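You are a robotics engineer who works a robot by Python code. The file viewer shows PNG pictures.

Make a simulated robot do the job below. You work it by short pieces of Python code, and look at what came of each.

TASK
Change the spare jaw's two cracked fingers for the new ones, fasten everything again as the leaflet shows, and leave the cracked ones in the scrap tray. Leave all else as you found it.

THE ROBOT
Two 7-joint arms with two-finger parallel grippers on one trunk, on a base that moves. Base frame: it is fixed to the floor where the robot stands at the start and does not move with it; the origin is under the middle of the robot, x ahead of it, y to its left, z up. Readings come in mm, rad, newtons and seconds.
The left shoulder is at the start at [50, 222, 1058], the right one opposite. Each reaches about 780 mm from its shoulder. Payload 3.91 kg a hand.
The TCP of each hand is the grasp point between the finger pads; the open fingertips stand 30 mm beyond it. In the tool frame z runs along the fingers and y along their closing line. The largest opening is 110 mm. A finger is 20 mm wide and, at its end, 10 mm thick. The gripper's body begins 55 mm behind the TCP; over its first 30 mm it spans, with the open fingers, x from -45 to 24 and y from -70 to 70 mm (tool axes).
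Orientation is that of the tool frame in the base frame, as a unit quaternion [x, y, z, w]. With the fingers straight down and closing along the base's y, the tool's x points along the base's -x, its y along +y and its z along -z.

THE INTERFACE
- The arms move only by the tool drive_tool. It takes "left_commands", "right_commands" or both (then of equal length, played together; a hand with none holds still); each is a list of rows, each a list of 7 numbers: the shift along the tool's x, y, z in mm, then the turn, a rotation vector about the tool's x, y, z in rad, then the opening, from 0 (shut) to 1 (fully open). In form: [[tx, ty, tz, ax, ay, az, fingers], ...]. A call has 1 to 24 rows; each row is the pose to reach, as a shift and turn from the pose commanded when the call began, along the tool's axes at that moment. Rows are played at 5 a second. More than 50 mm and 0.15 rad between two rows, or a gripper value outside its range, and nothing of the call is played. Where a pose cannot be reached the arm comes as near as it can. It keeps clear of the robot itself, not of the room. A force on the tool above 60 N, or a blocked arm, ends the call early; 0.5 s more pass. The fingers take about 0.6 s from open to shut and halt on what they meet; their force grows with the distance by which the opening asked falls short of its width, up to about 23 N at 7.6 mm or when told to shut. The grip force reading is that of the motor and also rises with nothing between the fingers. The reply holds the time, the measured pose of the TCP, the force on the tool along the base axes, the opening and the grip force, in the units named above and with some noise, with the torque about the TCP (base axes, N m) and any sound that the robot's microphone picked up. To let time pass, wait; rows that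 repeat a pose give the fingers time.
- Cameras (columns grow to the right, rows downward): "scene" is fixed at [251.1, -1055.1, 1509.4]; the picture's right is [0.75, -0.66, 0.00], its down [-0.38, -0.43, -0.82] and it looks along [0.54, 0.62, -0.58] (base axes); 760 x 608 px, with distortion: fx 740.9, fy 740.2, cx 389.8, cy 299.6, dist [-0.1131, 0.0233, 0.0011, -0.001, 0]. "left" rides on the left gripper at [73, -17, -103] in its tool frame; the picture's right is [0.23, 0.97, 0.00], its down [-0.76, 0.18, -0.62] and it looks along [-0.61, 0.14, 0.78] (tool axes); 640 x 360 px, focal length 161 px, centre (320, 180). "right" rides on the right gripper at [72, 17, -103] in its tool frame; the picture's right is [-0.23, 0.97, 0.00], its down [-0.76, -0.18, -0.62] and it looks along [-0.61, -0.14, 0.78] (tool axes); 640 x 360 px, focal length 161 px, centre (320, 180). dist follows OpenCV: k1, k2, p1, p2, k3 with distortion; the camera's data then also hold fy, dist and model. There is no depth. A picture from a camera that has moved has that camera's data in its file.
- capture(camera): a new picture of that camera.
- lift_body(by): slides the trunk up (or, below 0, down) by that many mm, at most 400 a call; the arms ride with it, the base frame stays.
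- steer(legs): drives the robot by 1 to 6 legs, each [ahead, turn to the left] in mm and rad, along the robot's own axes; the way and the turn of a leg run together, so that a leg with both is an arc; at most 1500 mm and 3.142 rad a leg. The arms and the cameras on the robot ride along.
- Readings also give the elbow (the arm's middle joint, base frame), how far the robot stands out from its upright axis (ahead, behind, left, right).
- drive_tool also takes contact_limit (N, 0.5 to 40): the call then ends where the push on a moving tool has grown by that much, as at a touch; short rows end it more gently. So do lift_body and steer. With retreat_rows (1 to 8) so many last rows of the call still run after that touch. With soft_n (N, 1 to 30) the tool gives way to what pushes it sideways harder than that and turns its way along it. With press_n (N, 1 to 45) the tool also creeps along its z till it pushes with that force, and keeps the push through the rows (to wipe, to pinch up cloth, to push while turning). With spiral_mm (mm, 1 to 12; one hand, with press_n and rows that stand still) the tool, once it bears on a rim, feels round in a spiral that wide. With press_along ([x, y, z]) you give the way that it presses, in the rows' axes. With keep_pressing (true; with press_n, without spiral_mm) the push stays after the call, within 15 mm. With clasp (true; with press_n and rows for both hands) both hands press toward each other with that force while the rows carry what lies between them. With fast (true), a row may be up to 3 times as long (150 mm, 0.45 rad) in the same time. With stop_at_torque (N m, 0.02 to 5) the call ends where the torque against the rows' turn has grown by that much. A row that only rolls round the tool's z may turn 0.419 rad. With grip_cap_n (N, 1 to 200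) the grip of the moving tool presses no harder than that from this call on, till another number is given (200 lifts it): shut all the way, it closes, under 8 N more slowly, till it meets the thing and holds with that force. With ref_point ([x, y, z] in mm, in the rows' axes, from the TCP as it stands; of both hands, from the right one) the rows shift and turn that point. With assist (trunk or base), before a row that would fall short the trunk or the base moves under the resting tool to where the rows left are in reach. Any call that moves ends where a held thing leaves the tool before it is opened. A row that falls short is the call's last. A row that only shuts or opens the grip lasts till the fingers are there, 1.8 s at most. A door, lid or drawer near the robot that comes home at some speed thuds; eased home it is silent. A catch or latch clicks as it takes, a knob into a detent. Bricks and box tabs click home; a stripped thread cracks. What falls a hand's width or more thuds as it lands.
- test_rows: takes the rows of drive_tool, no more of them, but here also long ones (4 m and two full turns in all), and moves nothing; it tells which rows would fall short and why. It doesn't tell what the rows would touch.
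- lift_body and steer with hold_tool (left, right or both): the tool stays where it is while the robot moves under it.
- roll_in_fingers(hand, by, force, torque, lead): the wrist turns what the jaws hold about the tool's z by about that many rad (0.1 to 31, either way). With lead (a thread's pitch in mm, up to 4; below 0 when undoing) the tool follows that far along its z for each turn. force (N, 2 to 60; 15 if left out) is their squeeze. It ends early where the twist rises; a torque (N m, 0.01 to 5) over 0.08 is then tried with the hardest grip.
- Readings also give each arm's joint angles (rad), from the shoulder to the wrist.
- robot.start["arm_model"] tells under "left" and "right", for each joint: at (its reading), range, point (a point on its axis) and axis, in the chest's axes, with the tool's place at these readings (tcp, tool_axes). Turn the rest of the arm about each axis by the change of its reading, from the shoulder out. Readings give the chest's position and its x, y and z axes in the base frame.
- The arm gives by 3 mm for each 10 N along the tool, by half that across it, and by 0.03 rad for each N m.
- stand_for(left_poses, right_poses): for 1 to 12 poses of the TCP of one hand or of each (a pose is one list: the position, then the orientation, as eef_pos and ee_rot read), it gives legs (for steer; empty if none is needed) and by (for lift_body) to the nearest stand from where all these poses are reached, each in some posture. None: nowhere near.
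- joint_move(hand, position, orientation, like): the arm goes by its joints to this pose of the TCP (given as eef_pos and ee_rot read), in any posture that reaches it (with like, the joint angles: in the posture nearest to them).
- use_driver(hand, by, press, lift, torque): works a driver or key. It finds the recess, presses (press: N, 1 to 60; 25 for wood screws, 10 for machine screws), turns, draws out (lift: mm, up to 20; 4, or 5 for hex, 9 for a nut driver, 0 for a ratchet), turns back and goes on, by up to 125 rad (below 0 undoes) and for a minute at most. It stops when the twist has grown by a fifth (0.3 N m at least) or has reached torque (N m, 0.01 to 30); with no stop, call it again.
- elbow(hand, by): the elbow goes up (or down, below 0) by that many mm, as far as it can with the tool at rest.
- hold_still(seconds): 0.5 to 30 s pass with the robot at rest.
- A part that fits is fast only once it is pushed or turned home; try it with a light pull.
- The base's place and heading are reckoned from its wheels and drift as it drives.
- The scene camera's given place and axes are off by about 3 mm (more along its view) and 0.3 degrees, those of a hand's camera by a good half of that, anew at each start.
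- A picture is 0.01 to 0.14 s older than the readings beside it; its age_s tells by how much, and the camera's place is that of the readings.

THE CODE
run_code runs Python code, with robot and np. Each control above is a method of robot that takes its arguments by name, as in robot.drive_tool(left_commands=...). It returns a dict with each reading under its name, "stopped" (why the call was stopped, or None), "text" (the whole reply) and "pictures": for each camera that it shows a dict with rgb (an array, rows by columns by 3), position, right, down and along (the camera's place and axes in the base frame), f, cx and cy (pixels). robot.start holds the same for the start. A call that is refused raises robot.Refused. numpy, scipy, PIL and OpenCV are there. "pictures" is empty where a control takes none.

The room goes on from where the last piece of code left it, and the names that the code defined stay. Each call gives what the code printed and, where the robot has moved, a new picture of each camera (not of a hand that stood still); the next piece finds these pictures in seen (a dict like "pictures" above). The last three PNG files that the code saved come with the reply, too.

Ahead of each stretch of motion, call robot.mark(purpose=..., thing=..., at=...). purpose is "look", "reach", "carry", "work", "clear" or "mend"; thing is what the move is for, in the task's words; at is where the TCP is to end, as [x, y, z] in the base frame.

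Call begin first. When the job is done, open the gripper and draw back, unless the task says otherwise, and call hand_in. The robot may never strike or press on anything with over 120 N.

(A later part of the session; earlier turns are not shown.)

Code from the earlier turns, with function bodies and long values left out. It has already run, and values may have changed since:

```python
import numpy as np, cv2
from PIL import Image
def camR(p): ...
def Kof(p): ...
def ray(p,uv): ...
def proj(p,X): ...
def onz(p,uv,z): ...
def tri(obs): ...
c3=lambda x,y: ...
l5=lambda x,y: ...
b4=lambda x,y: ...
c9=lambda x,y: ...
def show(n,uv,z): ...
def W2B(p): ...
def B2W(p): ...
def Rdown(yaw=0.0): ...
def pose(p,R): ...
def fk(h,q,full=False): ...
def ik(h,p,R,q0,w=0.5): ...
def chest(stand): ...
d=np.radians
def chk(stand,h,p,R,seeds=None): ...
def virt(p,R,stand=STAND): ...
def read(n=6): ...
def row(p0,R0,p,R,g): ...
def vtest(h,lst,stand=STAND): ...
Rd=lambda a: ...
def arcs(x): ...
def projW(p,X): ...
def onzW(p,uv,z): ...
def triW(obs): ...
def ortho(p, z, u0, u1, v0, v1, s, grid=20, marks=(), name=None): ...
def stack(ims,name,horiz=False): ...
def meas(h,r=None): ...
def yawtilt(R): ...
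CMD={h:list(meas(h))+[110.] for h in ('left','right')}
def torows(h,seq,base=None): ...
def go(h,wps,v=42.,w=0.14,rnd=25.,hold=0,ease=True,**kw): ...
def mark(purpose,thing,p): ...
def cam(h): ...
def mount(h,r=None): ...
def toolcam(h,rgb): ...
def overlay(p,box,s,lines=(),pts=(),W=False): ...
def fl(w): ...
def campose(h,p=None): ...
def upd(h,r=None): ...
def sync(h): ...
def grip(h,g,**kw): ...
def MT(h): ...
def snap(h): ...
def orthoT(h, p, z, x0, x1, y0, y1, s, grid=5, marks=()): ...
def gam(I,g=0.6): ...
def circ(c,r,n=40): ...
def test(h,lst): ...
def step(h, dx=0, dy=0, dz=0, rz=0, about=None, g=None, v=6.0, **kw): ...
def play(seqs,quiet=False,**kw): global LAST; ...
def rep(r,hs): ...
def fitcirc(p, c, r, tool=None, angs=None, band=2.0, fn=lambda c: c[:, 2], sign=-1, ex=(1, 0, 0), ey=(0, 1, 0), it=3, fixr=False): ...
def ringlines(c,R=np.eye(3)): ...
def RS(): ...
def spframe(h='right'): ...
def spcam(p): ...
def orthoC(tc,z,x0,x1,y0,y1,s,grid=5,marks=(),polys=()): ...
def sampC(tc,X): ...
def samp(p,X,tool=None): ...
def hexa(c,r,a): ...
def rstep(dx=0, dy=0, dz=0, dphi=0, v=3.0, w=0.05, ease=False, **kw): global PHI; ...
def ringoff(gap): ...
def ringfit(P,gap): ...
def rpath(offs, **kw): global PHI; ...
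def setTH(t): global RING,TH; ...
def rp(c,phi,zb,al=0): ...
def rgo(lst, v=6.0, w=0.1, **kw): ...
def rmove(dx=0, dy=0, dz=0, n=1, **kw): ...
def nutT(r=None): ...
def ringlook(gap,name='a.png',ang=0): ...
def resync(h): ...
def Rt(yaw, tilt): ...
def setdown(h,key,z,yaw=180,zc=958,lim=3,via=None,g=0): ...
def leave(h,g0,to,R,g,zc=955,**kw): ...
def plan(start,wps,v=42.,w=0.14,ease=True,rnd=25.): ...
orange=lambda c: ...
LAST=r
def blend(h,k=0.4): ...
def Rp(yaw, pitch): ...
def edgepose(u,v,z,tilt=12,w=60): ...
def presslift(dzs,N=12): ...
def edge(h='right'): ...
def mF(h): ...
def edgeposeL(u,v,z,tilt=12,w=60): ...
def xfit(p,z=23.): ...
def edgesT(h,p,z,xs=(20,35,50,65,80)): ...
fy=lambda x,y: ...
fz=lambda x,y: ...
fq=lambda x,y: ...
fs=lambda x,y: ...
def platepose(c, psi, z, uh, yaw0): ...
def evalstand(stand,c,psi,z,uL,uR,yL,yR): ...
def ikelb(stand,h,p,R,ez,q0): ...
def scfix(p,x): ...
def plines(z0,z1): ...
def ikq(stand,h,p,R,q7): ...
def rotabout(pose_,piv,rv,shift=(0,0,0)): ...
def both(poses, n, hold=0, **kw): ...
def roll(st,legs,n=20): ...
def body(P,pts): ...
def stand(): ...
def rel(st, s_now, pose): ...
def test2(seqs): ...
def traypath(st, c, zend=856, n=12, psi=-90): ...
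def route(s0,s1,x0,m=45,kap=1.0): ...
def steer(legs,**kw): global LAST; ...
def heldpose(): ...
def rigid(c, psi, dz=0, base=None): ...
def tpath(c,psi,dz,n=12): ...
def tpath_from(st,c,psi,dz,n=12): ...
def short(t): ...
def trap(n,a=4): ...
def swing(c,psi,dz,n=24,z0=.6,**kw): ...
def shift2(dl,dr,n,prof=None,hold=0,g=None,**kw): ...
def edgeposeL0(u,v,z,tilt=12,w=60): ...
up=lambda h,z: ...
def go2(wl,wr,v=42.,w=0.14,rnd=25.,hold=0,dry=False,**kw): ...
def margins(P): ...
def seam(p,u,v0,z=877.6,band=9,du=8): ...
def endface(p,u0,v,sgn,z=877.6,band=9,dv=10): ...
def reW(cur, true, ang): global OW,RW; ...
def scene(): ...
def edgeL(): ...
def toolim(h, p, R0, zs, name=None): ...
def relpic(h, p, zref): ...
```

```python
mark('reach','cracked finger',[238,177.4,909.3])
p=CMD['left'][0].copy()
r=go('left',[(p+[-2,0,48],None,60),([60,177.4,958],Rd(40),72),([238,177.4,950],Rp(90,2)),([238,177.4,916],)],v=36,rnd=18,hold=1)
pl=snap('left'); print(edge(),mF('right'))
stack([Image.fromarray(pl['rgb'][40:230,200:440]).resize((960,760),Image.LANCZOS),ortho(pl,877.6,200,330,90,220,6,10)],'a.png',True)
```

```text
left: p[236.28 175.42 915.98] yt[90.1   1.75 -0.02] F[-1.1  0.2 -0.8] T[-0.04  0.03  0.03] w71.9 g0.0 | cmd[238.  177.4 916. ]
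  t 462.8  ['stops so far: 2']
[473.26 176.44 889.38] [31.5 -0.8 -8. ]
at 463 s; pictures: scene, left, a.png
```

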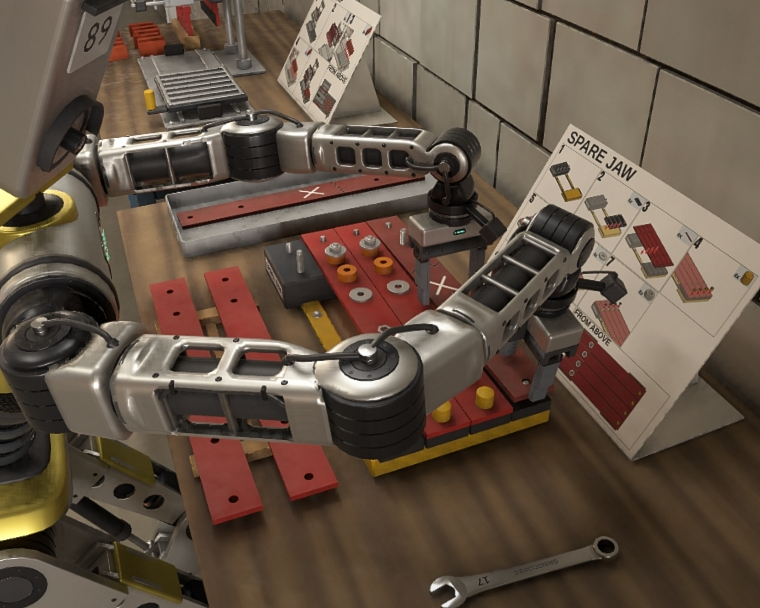

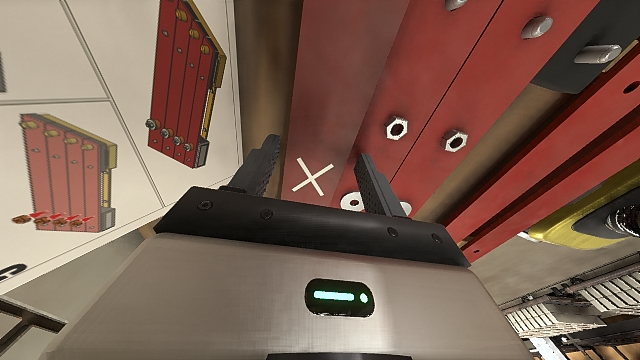

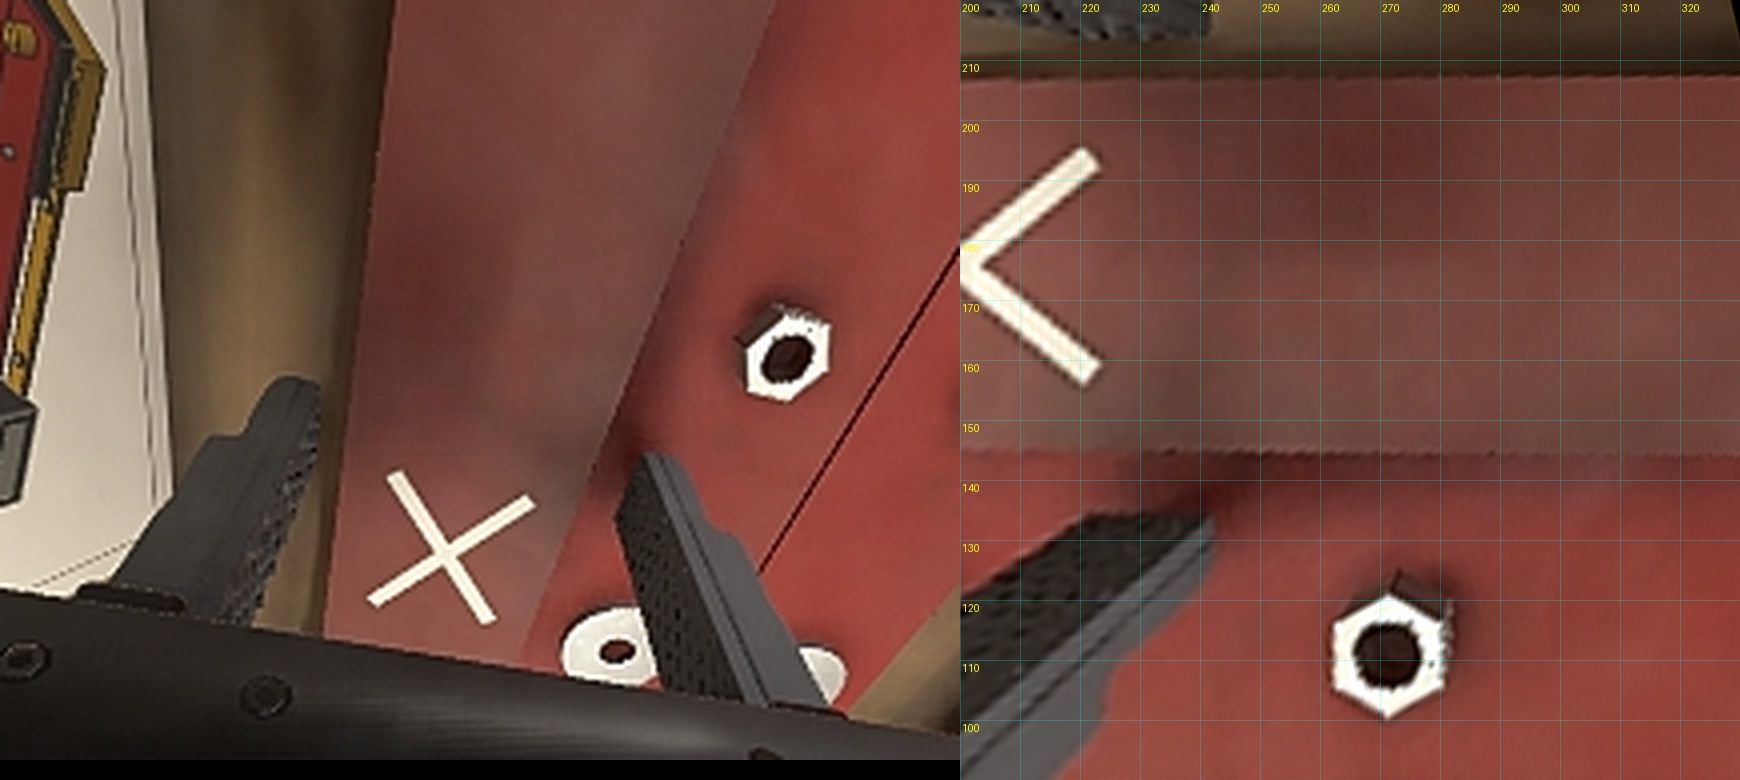

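```python
e=edgesT('left',pl,916-886.5); print(e,e.mean(1),np.diff(e).ravel())
r=shift2([0,1.0,-6.6],[0,0,3.2],4,hold=2)
pl=snap('left'); print(edge(),mF('left'),mF('right'))
for z in (20,22,24): e=edgesT('left',pl,z); print(z,e.mean(1).round(2),np.diff(e).ravel().round(2))
```

```text
[[-30.7  27.6]
 [-30.6  27.3]
 [-30.5  27.5]
 [-30.5  27.3]
 [-30.6  27.7]] [-1.55 -1.65 -1.5  -1.6  -1.45] [58.3 57.9 58.  57.8 58.3]
left: p[237.02 179.21 909.87] yt[90.16  1.75  0.  ] F[0.2 0.1 0.7] T[ 0.02  0.01 -0.03] w71.9 g0.1 | cmd[238.  178.4 909.4]
right: p[444.41 176.68 927.36] yt[179.22  -9.39  -0.07] F[31.8 -0.8 -8.2] T[ 0.04 -0.84  0.27] w67.2 g16.3 | cmd[425.89 177.4  935.48]
  t 466.4  ['stops so far: 2']
[472.63 176.21 892.32] [-0.1 -0.  -0.4] [32.1 -0.7 -9. ]
20 [1.3  1.05 1.05 1.45 1.35] [58.  57.9 57.7 58.3 58.1]
22 [1.5  1.25 1.45 1.65 1.65] [58.8 58.7 58.9 58.9 59.3]
24 [1.85 1.8  1.7  1.9  1.95] [60.1 59.8 60.  59.8 60.3]
at 467 s; pictures: scene, right, left
```

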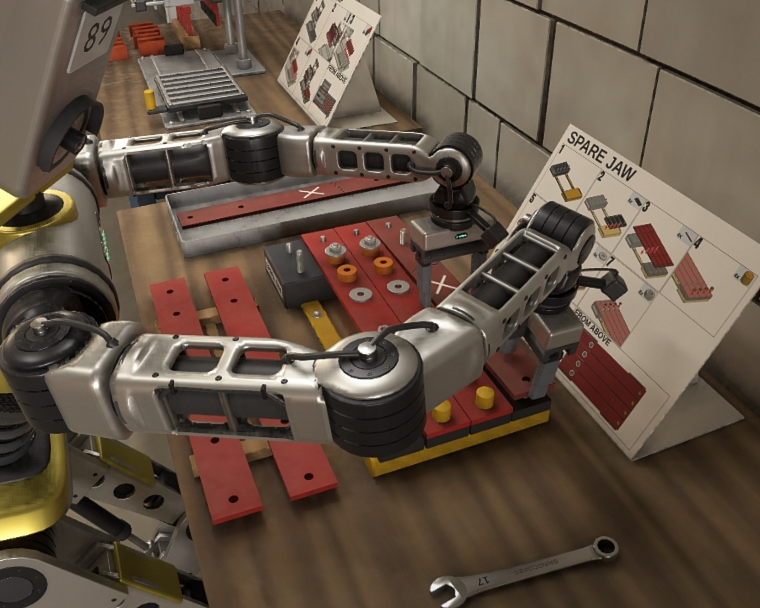

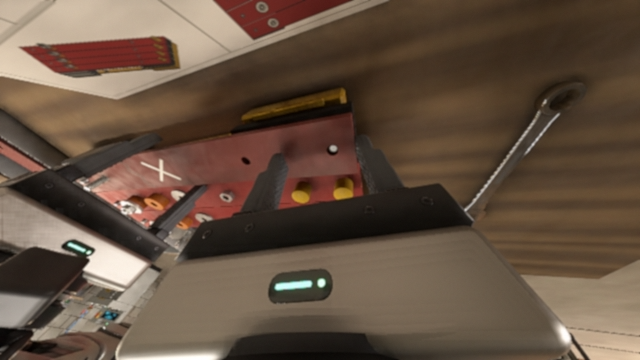

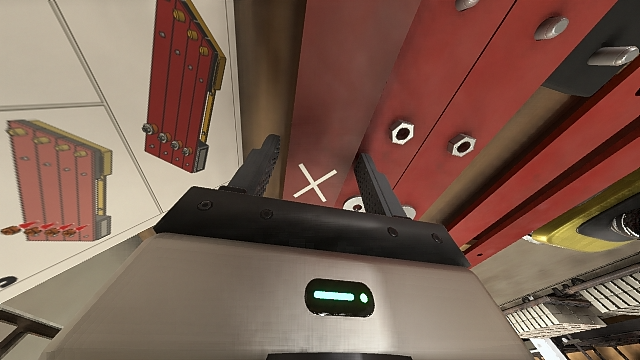

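```python
mark('work','cracked finger',[238,177.4,911])
p=CMD['left'][0]+[0,-1,0]
r=play({'left':[(p,CMD['left'][1],0)]*3})
r=shift2([0,0,7.5],[0,0,0],4,hold=2)
print(edge(),mF('left'),mF('right'))
pl=snap('left'); e=edgesT('left',pl,20); print(e.mean(1).round(2),np.diff(e).ravel().round(2))
```

```text
left: p[235.76 177.37 909.8 ] yt[89.99  1.88 -0.1 ] F[-2.   1.6  1.9] T[-0.28 -0.05 -0.04] w57.5 g22.9 | cmd[238.  177.4 909.4]
  t 467.9  ['stops so far: 2']
left: p[236.55 177.75 911.97] yt[90.03  1.7  -0.14] F[ -3.   -3.5 -10.8] T[0.08 0.01 0.02] w57.5 g23.0 | cmd[238.  177.4 916.9]
right: p[444.72 178.78 931.26] yt[179.27  -9.1    0.02] F[32.8  0.9 -2.7] T[ 0.03 -1.01  0.32] w66.9 g16.6 | cmd[425.89 177.4  935.48]
  t 469.4  ['stops so far: 2']
[472.93 178.35 896.32] [ -2.7  -2.9 -10.6] [32.   0.7 -2.9]
[-1.3   0.75  0.2   0.2   0.  ] [64.8 58.9 57.8 58.  58.2]
at 470 s; pictures: scene, right, left
```

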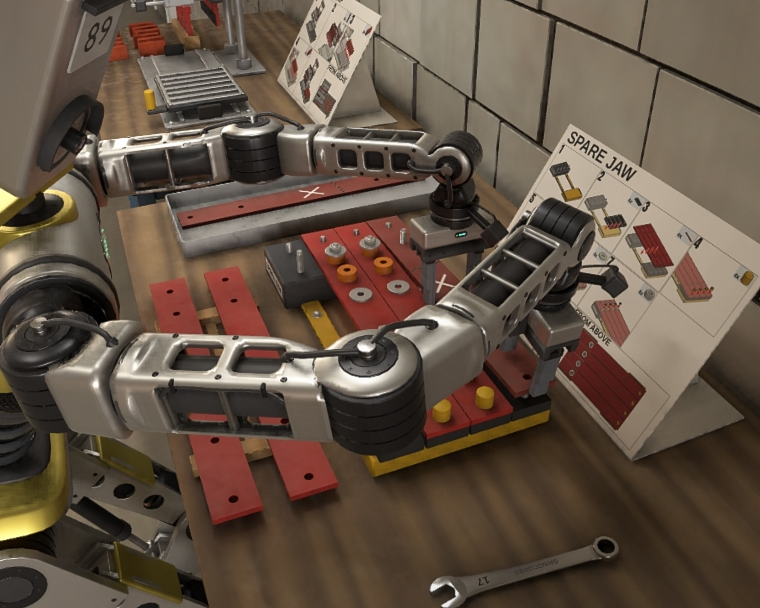

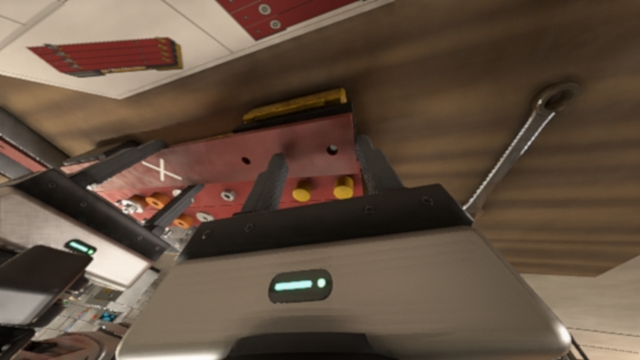

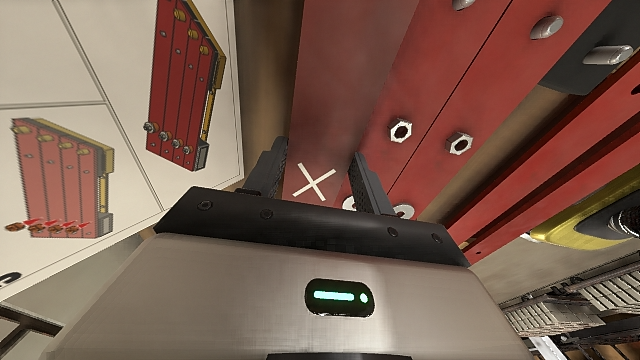

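```python
mark('reach','cracked finger',[446,177.4,917])
r=shift2([0,0,2.0],[32,0,-1.5],7)
print(mF('left'),mF('right'))
p=CMD['right'][0].copy()
r=go('right',[(p+[0,0,14],None,60),([450,177.4,950],Rd(225),70),([446,177.4,940],Rp(270,2.5))],v=20,rnd=10,hold=1)
pr=snap('right'); pl=snap('left'); print(mF('left'),meas('left')[0])
for z in (20,22): e=edgesT('left',pl,z,xs=(35,50,65,80)); print('L',z,e.mean(1).round(2),np.diff(e).ravel().round(2))
for z in (38,41,44): e=edgesT('right',pr,z); print('R',z,e.mean(1).round(2),np.diff(e).ravel().round(2))
```

```text
left: p[236.91 177.93 913.28] yt[90.05  2.11 -0.15] F[  3.4   0.5 -16.2] T[ 0.06 -0.06  0.01] w57.5 g23.5 | cmd[238.  177.4 918.9]
right: p[458.03 177.52 934.54] yt[179.91 -11.9   -0.14] F[ 0.3 -0.6  0.8] T[-0.01 -0.01  0.02] w60.5 g0.1 | cmd[457.89 177.4  933.98]
  t 472.3  ['stops so far: 2']
[  3.4   0.5 -16.2] [ 0.3 -0.6  0.8]
right: p[446.27 177.36 940.43] yt[269.79   2.59   0.03] F[-0.6 -1.   0.1] T[-0.03 -0.   -0.01] w70.5 g0.1 | cmd[446.  177.4 940. ]
  t 475.4  ['stops so far: 2']
[  3.   -0.2 -16.3] [236.94 177.89 913.7 ]
L 20 [ 0.75  0.05  0.05 -0.05] [58.9 57.5 57.7 58.1]
L 22 [1.1  0.35 0.35 0.25] [60.2 58.5 58.7 59.1]
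R 38 [ 1.5   0.1   0.1   0.1  -0.05] [59.  56.8 56.8 56.6 56.7]
R 41 [ 1.2  -0.1  -0.25 -0.25 -0.4 ] [60.4 58.  58.1 57.7 58. ]
R 44 [-0.55 -0.55 -0.65 -0.6  -0.75] [59.1 59.3 59.3 59.  59.3]
at 475 s; pictures: scene, right
```

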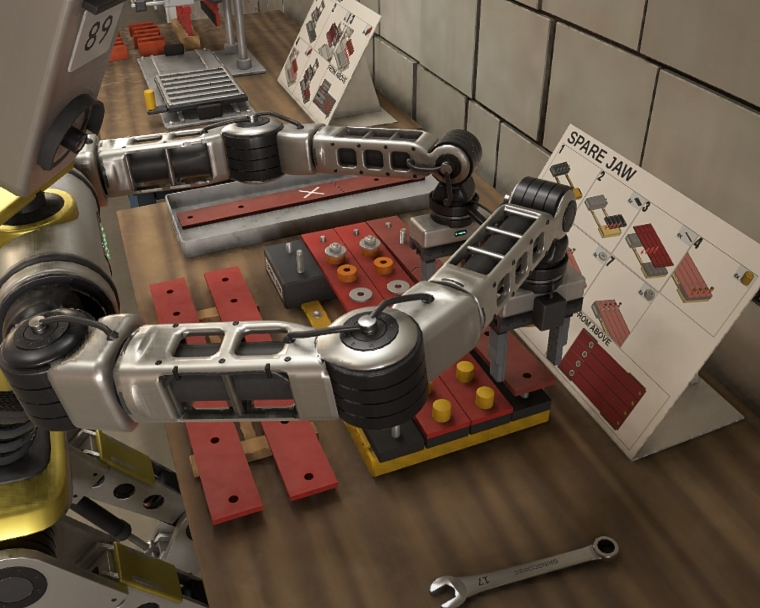

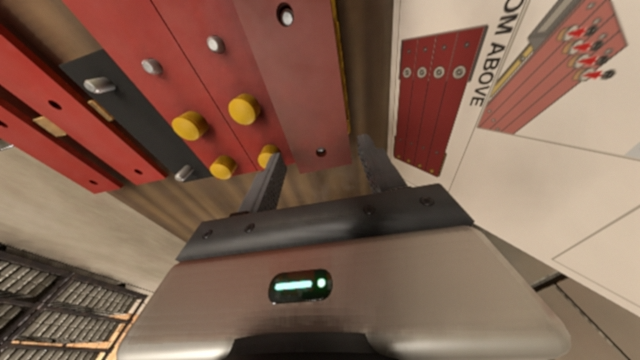

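```python
r=go('right',[([446,177.4,919.3],)],v=9,hold=1)
pr=snap('right'); e=edgesT('right',pr,20,xs=(35,50,65,80)); print(e.mean(1).round(2),np.diff(e).ravel().round(2))
if abs(np.median(e.mean(1)))<2 and abs(np.median(np.diff(e))-58)<1.2:
    mark('work','cracked finger',[446,177.4,919.5])
    r=grip('right',0)
    r=shift2([0,0,-5.5],[0,0,4.5],4,hold=2); print(mF('left'),mF('right'))
```

```text
right: p[445.74 177.58 919.35] yt[269.81   2.62   0.  ] F[-0.3 -0.4 -0.1] T[0.03 0.03 0.  ] w70.5 g0.1 | cmd[446.  177.4 919.3]
  t 476.5  ['stops so far: 2']
[-0.5  -0.55  0.8  -0.65] [58.  58.1 61.  57.9]
right: p[446.49 176.94 918.81] yt[270.12   2.76  -0.09] F[ 0.8 -0.1 -0.7] T[0.02 0.01 0.  ] w57.6 g22.8 | cmd[446.  177.4 919.3]
  t 477.5  ['stops so far: 2']
left: p[236.44 176.66 913.42] yt[90.03  2.36 -0.12] F[ 1.9 -2.8 -3.4] T[-0.03 -0.1   0.06] w57.5 g23.3 | cmd[238.  177.4 913.4]
right: p[445.64 177.01 919.58] yt[270.1    2.88   0.02] F[-0.2  1.6 -7.1] T[ 0.12 -0.06 -0.05] w57.6 g22.7 | cmd[446.  177.4 923.8]
  t 478.8  ['stops so far: 2']
[ 1.4 -2.  -4. ] [-0.7  1.1 -7.1]
at 479 s; pictures: scene, right
```

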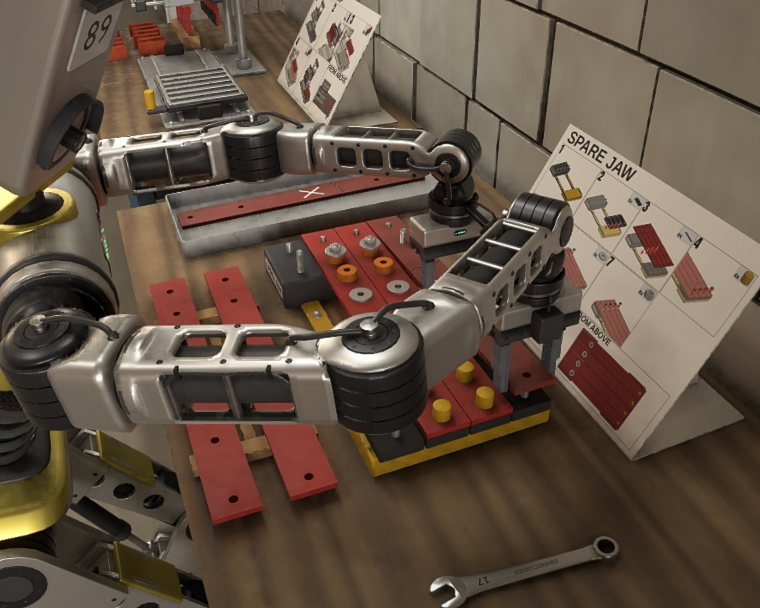

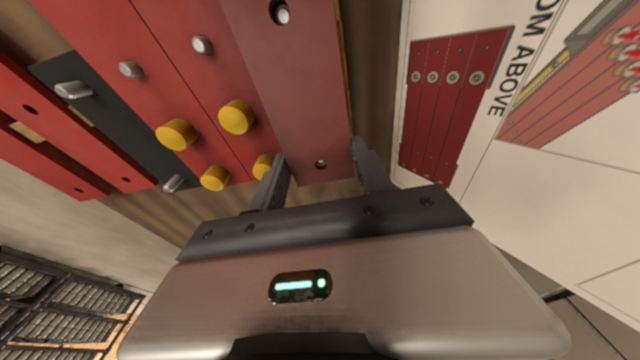

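```python
mark('reach','cracked finger',[102,177.4,910])
r=grip('left',68,quiet=True)
piv=np.array([-32.7,177.4,870.5]); pR1=rotabout(CMD['right'][:2],piv,[0,-d(2.15),0],[0,0,0.5])
p=CMD['left'][0].copy()
r=go2([([222,177.4,932],Rp(90,3),68),([101,177.4,930],Rp(90,4.7))],[(pR1[0],pR1[1],0)],v=22,rnd=10,hold=1)
pl=snap('left'); print(mF('right'))
for z in (38,41,44): e=edgesT('left',pl,z); print('L',z,e.mean(1).round(2),np.diff(e).ravel().round(2))
orthoT('left',pl,930-893.6,-40,60,-60,90,8,10)[0].save('a.png')
```

```text
left: p[ 99.21 178.33 930.6 ] yt[89.88  4.57 -0.1 ] F[-0.5 -0.2  0.9] T[-0.    0.01  0.  ] w67.9 g0.0 | cmd[101.  177.4 930. ]
right: p[444.07 176.74 939.14] yt[269.99   4.77  -0.03] F[ 2.   0.1 -8.9] T[-0.05  0.    0.02] w57.6 g23.1 | cmd[443.66 177.4  942.22]
  t 482.6  ['stops so far: 2']
[ 2.   0.1 -8.9]
L 38 [0.35 0.25 0.25 0.2  0.4 ] [57.5 57.1 57.3 57.2 57.4]
L 41 [ 0.4   0.7  -1.8   0.5   0.65] [58.4 58.  53.8 58.4 58.5]
L 44 [ 1.05  0.7  -2.1   0.8   0.95] [59.1 58.8 53.8 59.6 59.7]
at 483 s; pictures: scene, right, left, a.png
```

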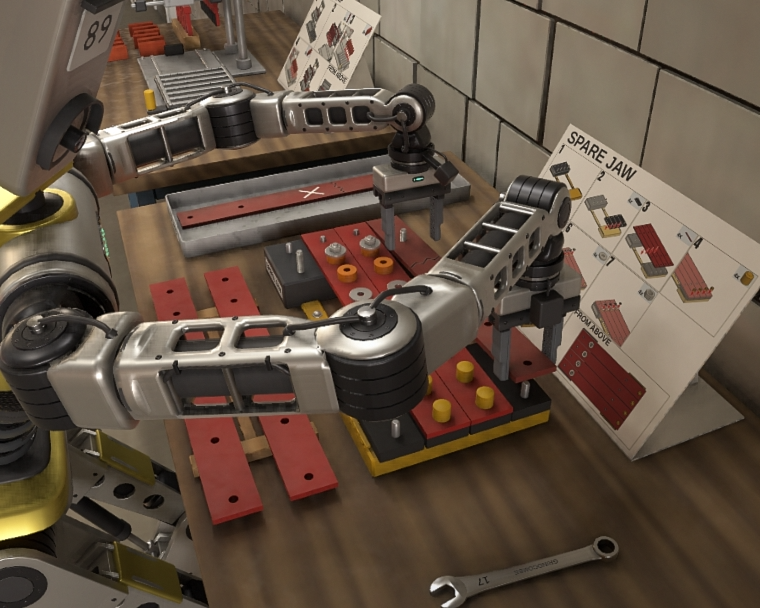

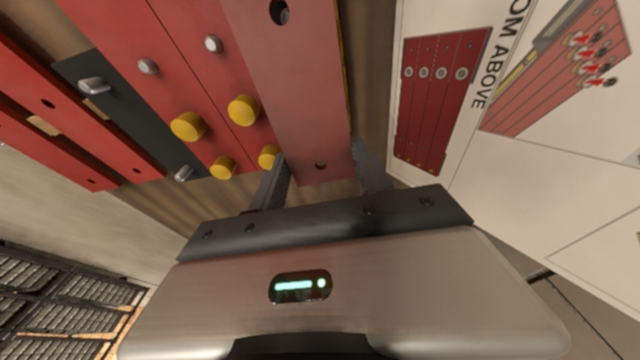

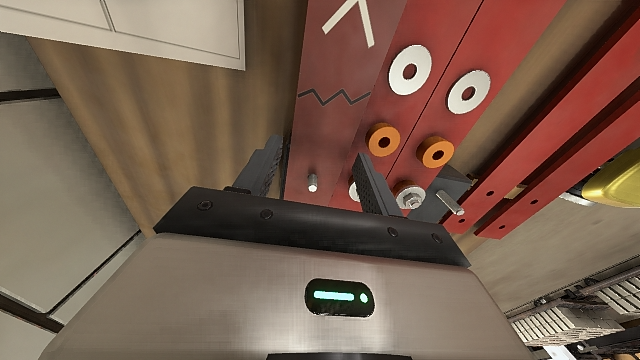

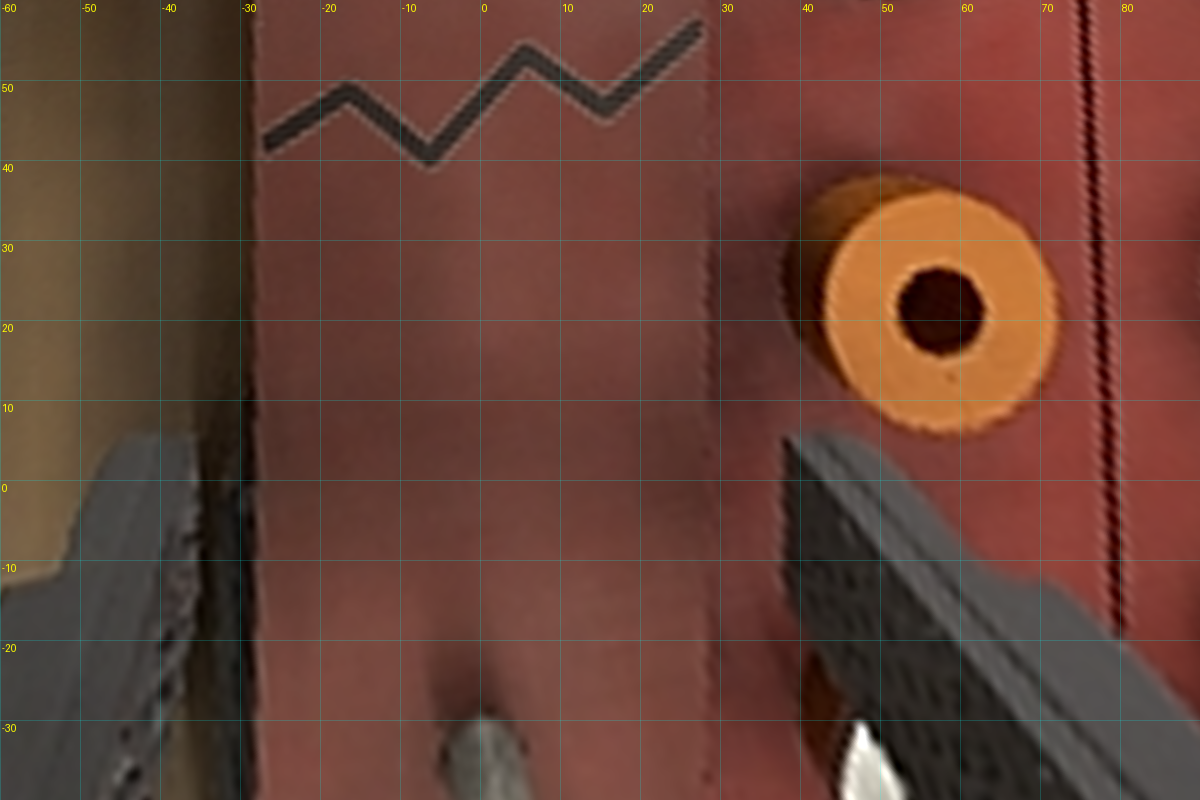

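```python
r=go('left',[([102,177.4,909.8],)],v=9,hold=1)
pl=snap('left'); e=edgesT('left',pl,20,xs=(20,35,65,80)); print(e.mean(1).round(2),np.diff(e).ravel().round(2))
if abs(np.median(e.mean(1)))<2 and abs(np.median(np.diff(e))-58)<1.3 and abs(mF('left')[2])<3:
    mark('work','cracked finger',[102,177.4,930])
    r=grip('left',0)
    H0={h:CMD[h][:2] for h in CMD}; hole=np.array([65.5,177.4,882.])
    def lifted(dz,dth,k=1.):
        return {h:rotabout(H0[h],hole,[0,d(dth),0],[0,0,dz+k*(6 if h=='left' else -1.5)]) for h in H0}
    r=both(lambda k:lifted(16*k,2.6*k,min(1,2*k)),9,hold=2); print(mF('left'),mF('right'))
```

```text
left: p[100.41 177.06 909.65] yt[89.94  4.45 -0.04] F[ 0.1  0.1 -0.5] T[-0.02 -0.02  0.01] w67.9 g0.0 | cmd[102.  177.4 909.8]
  t 483.8  ['stops so far: 2']
[0.1 0.1 0.1 0.2] [58.6 58.8 58.8 59. ]
left: p[100.46 177.18 909.75] yt[89.92  4.56 -0.07] F[ 1.   1.9 -0.4] T[-0.13 -0.03  0.01] w57.9 g22.5 | cmd[102.  177.4 909.8]
  t 484.8  ['stops so far: 2']
left: p[102.38 177.51 925.53] yt[90.11  1.95 -0.22] F[ -2.1  -0.2 -11.9] T[ 0.04  0.1  -0.01] w57.9 g23.0 | cmd[103.22 177.4  930.12]
right: p[446.62 177.26 938.06] yt[270.02   2.35   0.08] F[ 2.  -0.6 -6.1] T[-0.07 -0.04  0.01] w57.6 g23.8 | cmd[446.01 177.4  939.5 ]
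  t 487.1  ['stops so far: 2']
[ -1.9   0.2 -11.8] [ 2.1 -0.1 -5.6]
at 487 s; pictures: scene, left
```

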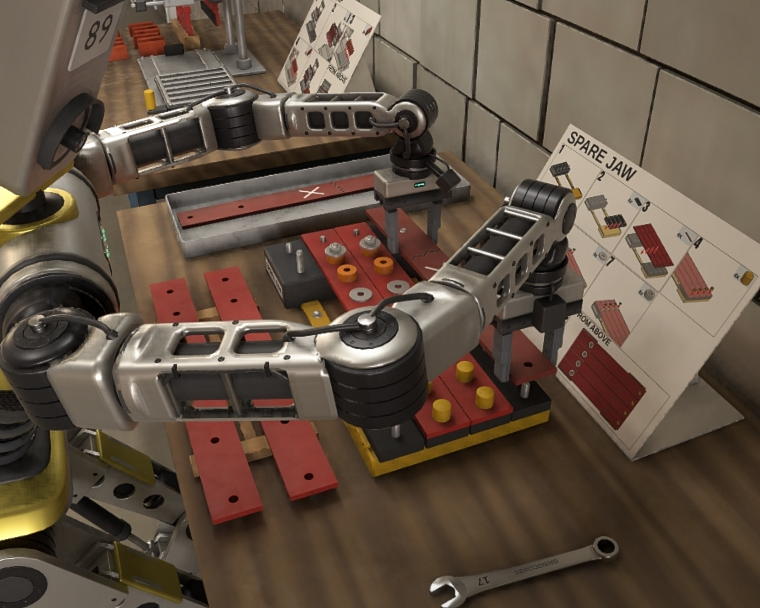

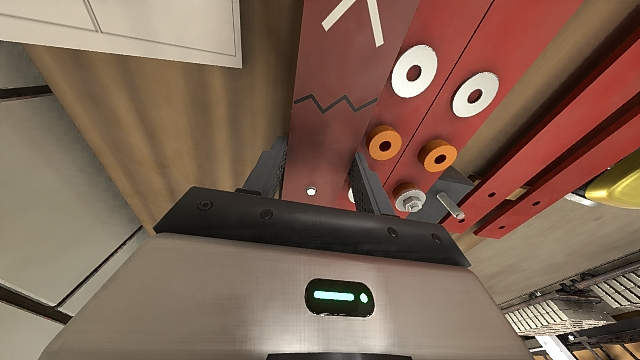

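```python
mark('carry','cracked finger',[103,177.4,966])
def lk(k):
    dz=16+39*k; return lifted(dz,2.6+2.1*min(1,k*2))
r=play({h:[(lk(k)[h][0],lk(k)[h][1],0) for k in list(trap(11,3))+[1.]] for h in CMD})
print(mF('left'),mF('right'))
HU={'left':(102.6,90),'right':(446,270)}
print(heldpose()); s=stand(); print(s)
for st in [(10,-388,0),(-5,-388,0),(-20,-388,0)]:
    S=np.array([st[0],st[1],d(st[2])])
    print(st,[short(test2(tpath_from(S,c,psi,-108))) for c,psi in [((-184,108),-89),((-194,108),-89),((-174,108),-89),((-184,120),-89),((-184,98),-89)]])
```

```text
left: p[103.48 177.98 966.83] yt[89.87  0.12 -0.02] F[  0.9  -0.4 -11.6] T[-0.02 -0.11  0.  ] w57.9 g23.1 | cmd[104.16 177.4  967.72]
right: p[448.08 177.09 963.62] yt[269.89   0.38   0.14] F[ 0.9 -0.3 -6.8] T[ 0.05 -0.14 -0.07] w57.6 g23.3 | cmd[447.33 177.4  964.53]
  t 489.6  ['stops so far: 2']
[  0.9  -0.4 -11.6] [ 0.9 -0.3 -6.8]
(array([221.56, 177.4 ]), np.float64(0.0), np.float64(343.1710908806194))
[ 213.   -385.93    0.01]
(10, -388, 0) ['ok', 'ARM', 'ok', 'ARM', 'ok']
(-5, -388, 0) ['ok', 'ok', 'ok', 'ARM', 'ok']
(-20, -388, 0) ['ok', 'ok', 'ok', 'left the arm is stretched; ', 'ok']
at 490 s; pictures: scene, right, left
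```

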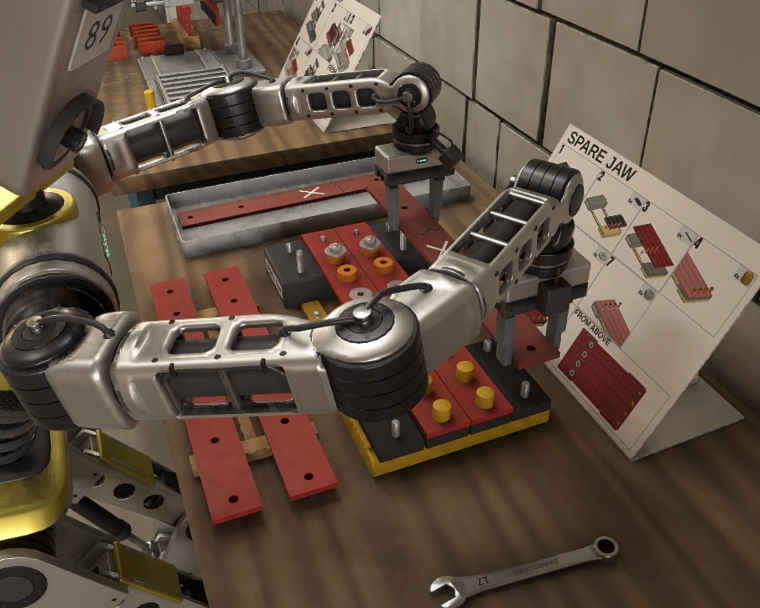

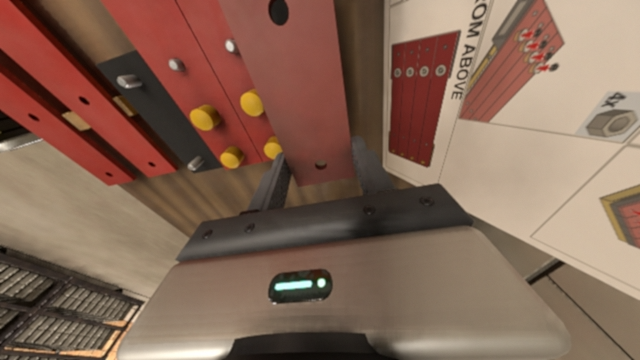

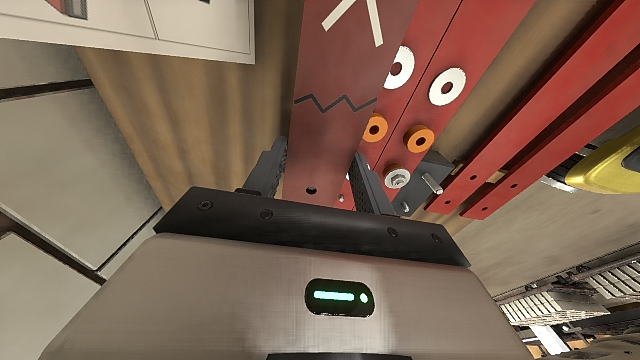

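```python
HU={'left':(104.2,90),'right':(447.3,270)}
s=stand(); S1=np.array([-10,-386,d(-1)])
print([short(test2(tpath_from(S1,c,psi,-108))) for c,psi in [((-184,108),-89),((-194,108),-89),((-174,108),-89),((-184,118),-89),((-184,98),-89)]])
legs,c,ok=route(s,S1,np.array([-1,-.7,-3,0,.85,.7,2.5,0]),m=52); P=roll(s,legs)
print(np.round(legs,2).tolist(),round(c),ok,np.round(margins(P)),P[:,1].min().round(),np.degrees(abs(P[:,2]).max()).round())
if ok:
    mark('carry','cracked finger',platepose((-184,108),-89,856,104,90)[0])
    r=steer(legs)
    pl=snap('left'); pr=snap('right')
    a=ortho(pl,832,-340,-100,20,420,2.5,20)[0]; b=ortho(pr,877.6,60,300,0,240,3,20)[0]
    stack([a,b],'a.png',True)
```

```text
['ok', 'ok', 'ok', 'ok', 'ok']
[[-79.63, -0.8], [-322.01, 0.0], [76.51, 0.77], [231.44, 0.0]] 1178 True [ 54. 115.] -686.0 45.0
left: p[-106.97  176.11  966.69] yt[88.4  -0.12 -0.14] F[ -2.   -1.2 -12.1] T[-0.05 -0.03 -0.04] w57.9 g23.0 | cmd[-106.97  176.11  966.69]
right: p[236.87 165.59 963.52] yt[268.43   0.09  -0.07] F[ 1.   0.8 -6.5] T[-0.    0.01 -0.09] w57.6 g23.5 | cmd[236.87 165.59 963.52]
  t 497.4  ['stops so far: 2']
stand [ -10.5 -389.5] -0.66
at 497 s; pictures: scene, right, left, a.png
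```

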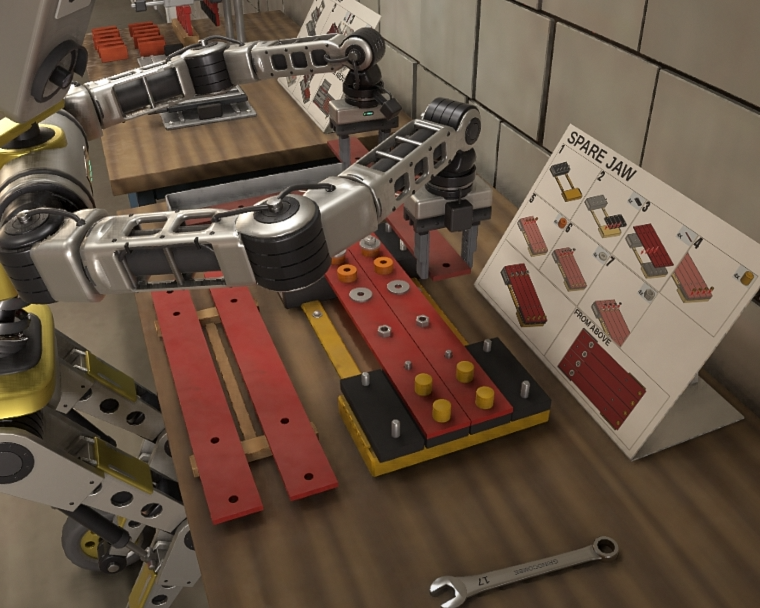

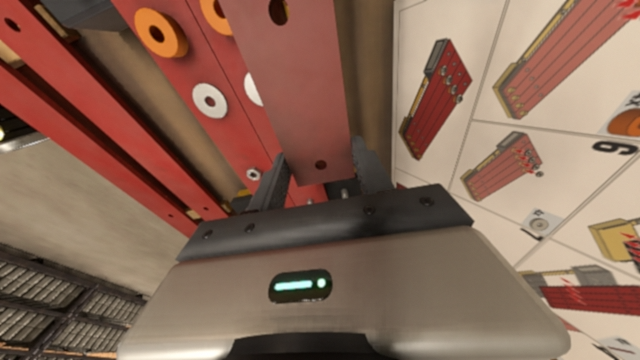

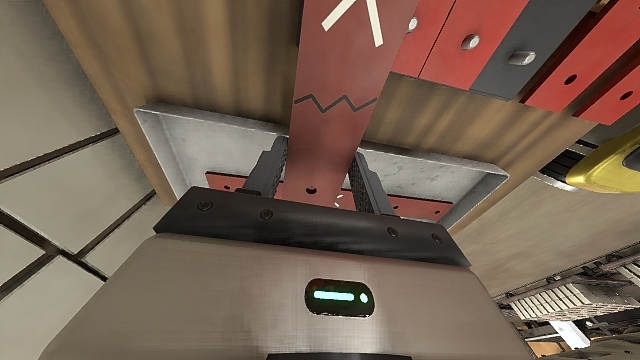

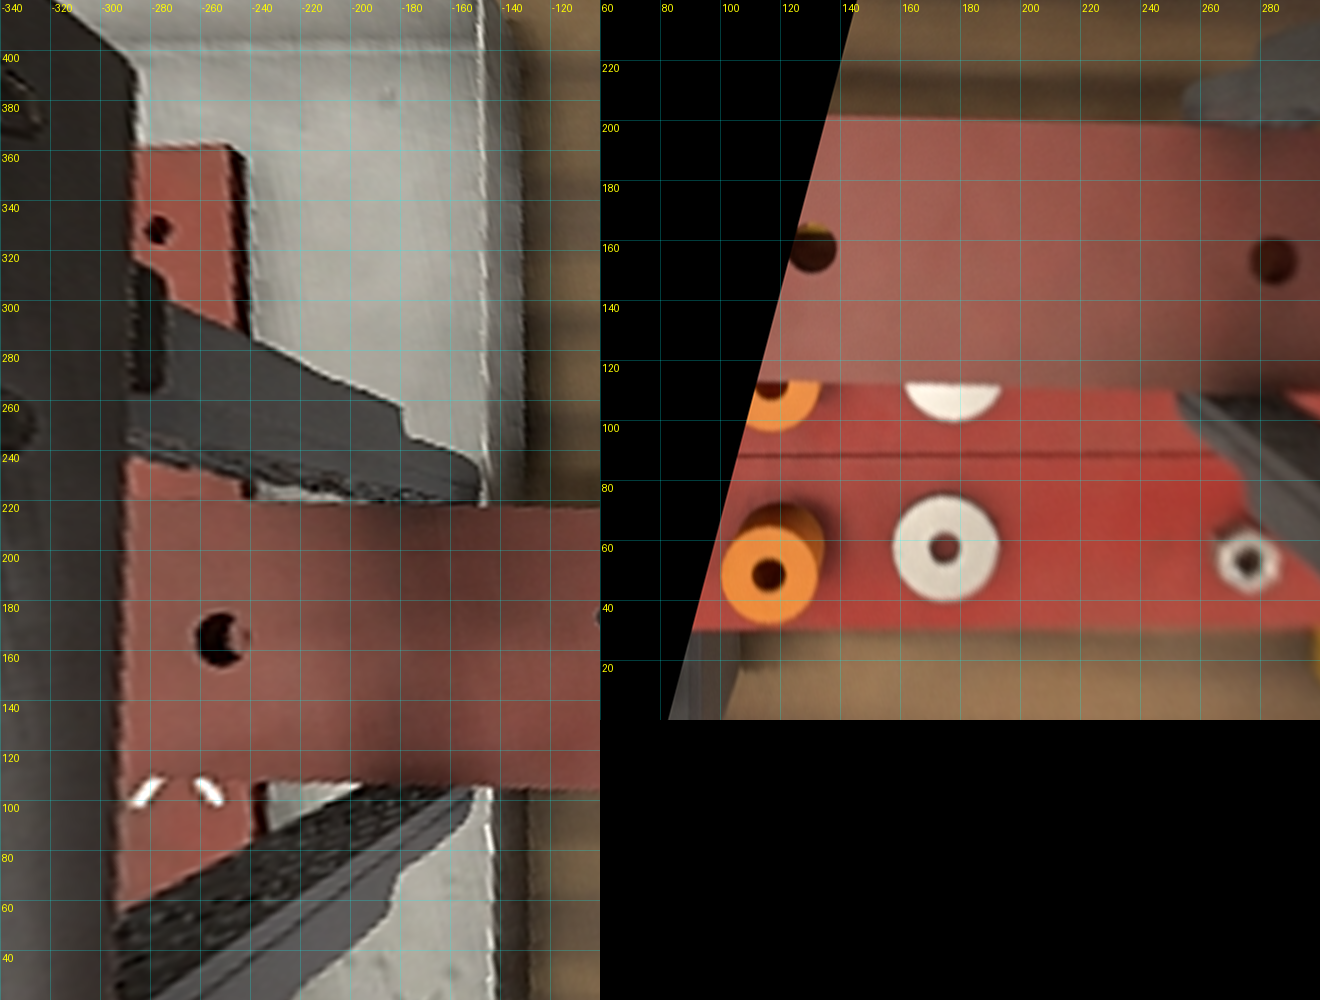

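```python
seq=swing((-187,107),-89,-52,z0=.65)
t=robot.test_rows(**{h+'_commands':torows(h,s) for h,s in seq.items()})['text']; print(t, short(test2(tpath((-187,107),-89,-110))))
if t.startswith('every'):
    r=play(seq)
    pl=snap('left'); pr=snap('right')
    a=ortho(pr,853,-300,-100,-200,40,3,20)[0]; b=ortho(pr,832,-300,-100,-200,40,3,20)[0]; c=ortho(pl,853,-300,-100,100,340,3,20)[0]
    stack([a,b,c],'a.png',True)
```

```text
every row is in reach ok
left: p[-189.5   222.9   914.44] yt[ 1.12 -0.2   0.48] F[ -1.2   2.  -11.9] T[ 0.14  0.05 -0.01] w57.9 g22.9 | cmd[-189.02  222.78  914.69]
right: p[-184.   -120.96  912.49] yt[181.32  -0.12  -0.27] F[ 0.5 -2.6 -6.3] T[-0.1  -0.07 -0.33] w57.6 g23.0 | cmd[-183.02 -121.16  911.52]
  t 502.8  ['stops so far: 2']
at 503 s; pictures: scene, right, left, a.png
```

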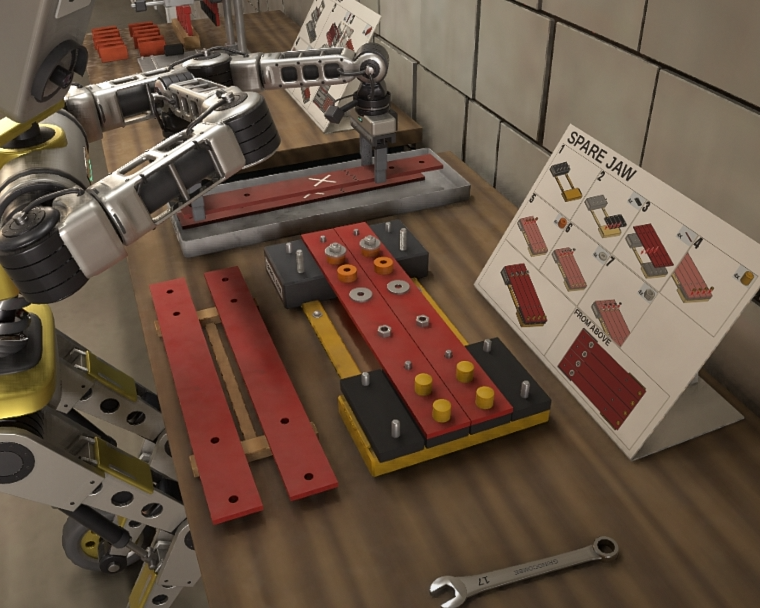

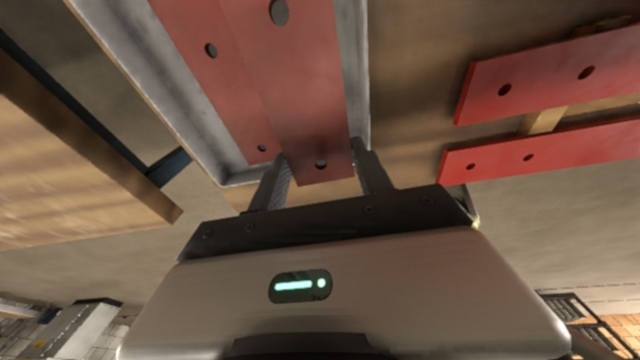

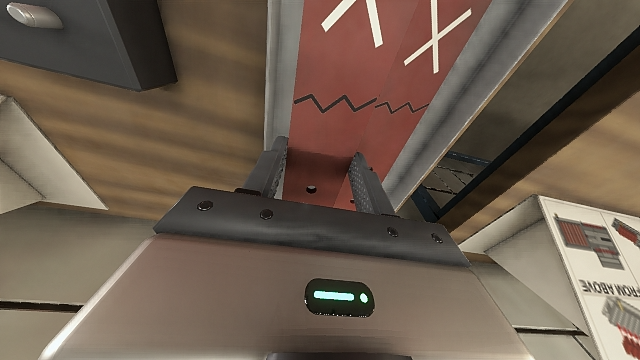

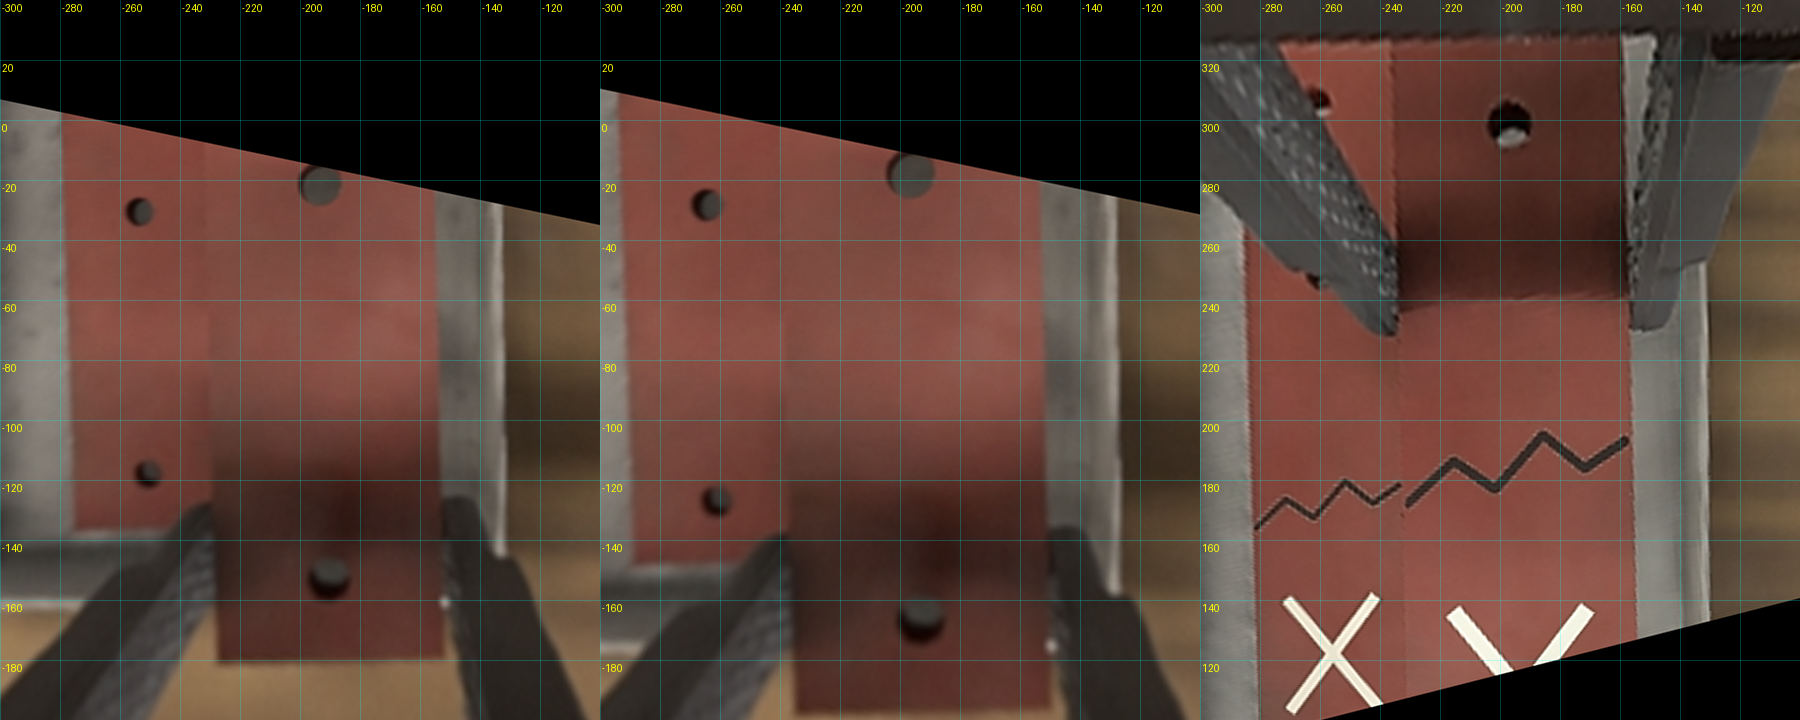

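```python
mark('carry','cracked finger',[-190,223,856])
r=shift2([-1,0,-52],[-0.5,0,-52],6)
r=shift2([0,0,-14],[0,0,-13],6,prof=np.arange(1,7)/6,contact_limit=6)
print(mF('left'),mF('right'))
```

```text
left: p[-190.87  222.62  862.98] yt[ 1.31 -0.09  0.26] F[  0.2   2.5 -10.6] T[0.04 0.06 0.01] w57.9 g22.8 | cmd[-190.02  222.78  862.69]
right: p[-183.15 -121.27  860.98] yt[181.42   0.01  -0.21] F[ 0.9 -3.1 -6.2] T[-0.15 -0.05 -0.27] w57.6 g23.2 | cmd[-183.52 -121.16  859.52]
  t 504.3  ['stops so far: 2']
left: p[-190.26  222.51  854.4 ] yt[1.18 0.04 0.25] F[ -0.6   2.  -11.8] T[ 0.05 -0.09  0.02] w57.9 g22.6 | cmd[-190.02  222.78  854.39]
right: p[-184.15 -120.44  854.32] yt[181.42   0.07  -0.28] F[ 1.5 -2.5 -5.6] T[ 0.06  0.11 -0.32] w57.6 g23.0 | cmd[-183.52 -121.16  854.34]
  t 505.9 STOP: stopped in row 5 (right hand): the force on the tool changed by as much as was asked; the commanded pose now lies on the row's line, as far along as t ['stops so far: 2']
[ -0.6   2.  -11.8] [ 1.5 -2.5 -5.6]
at 506 s; pictures: scene, right, left
```

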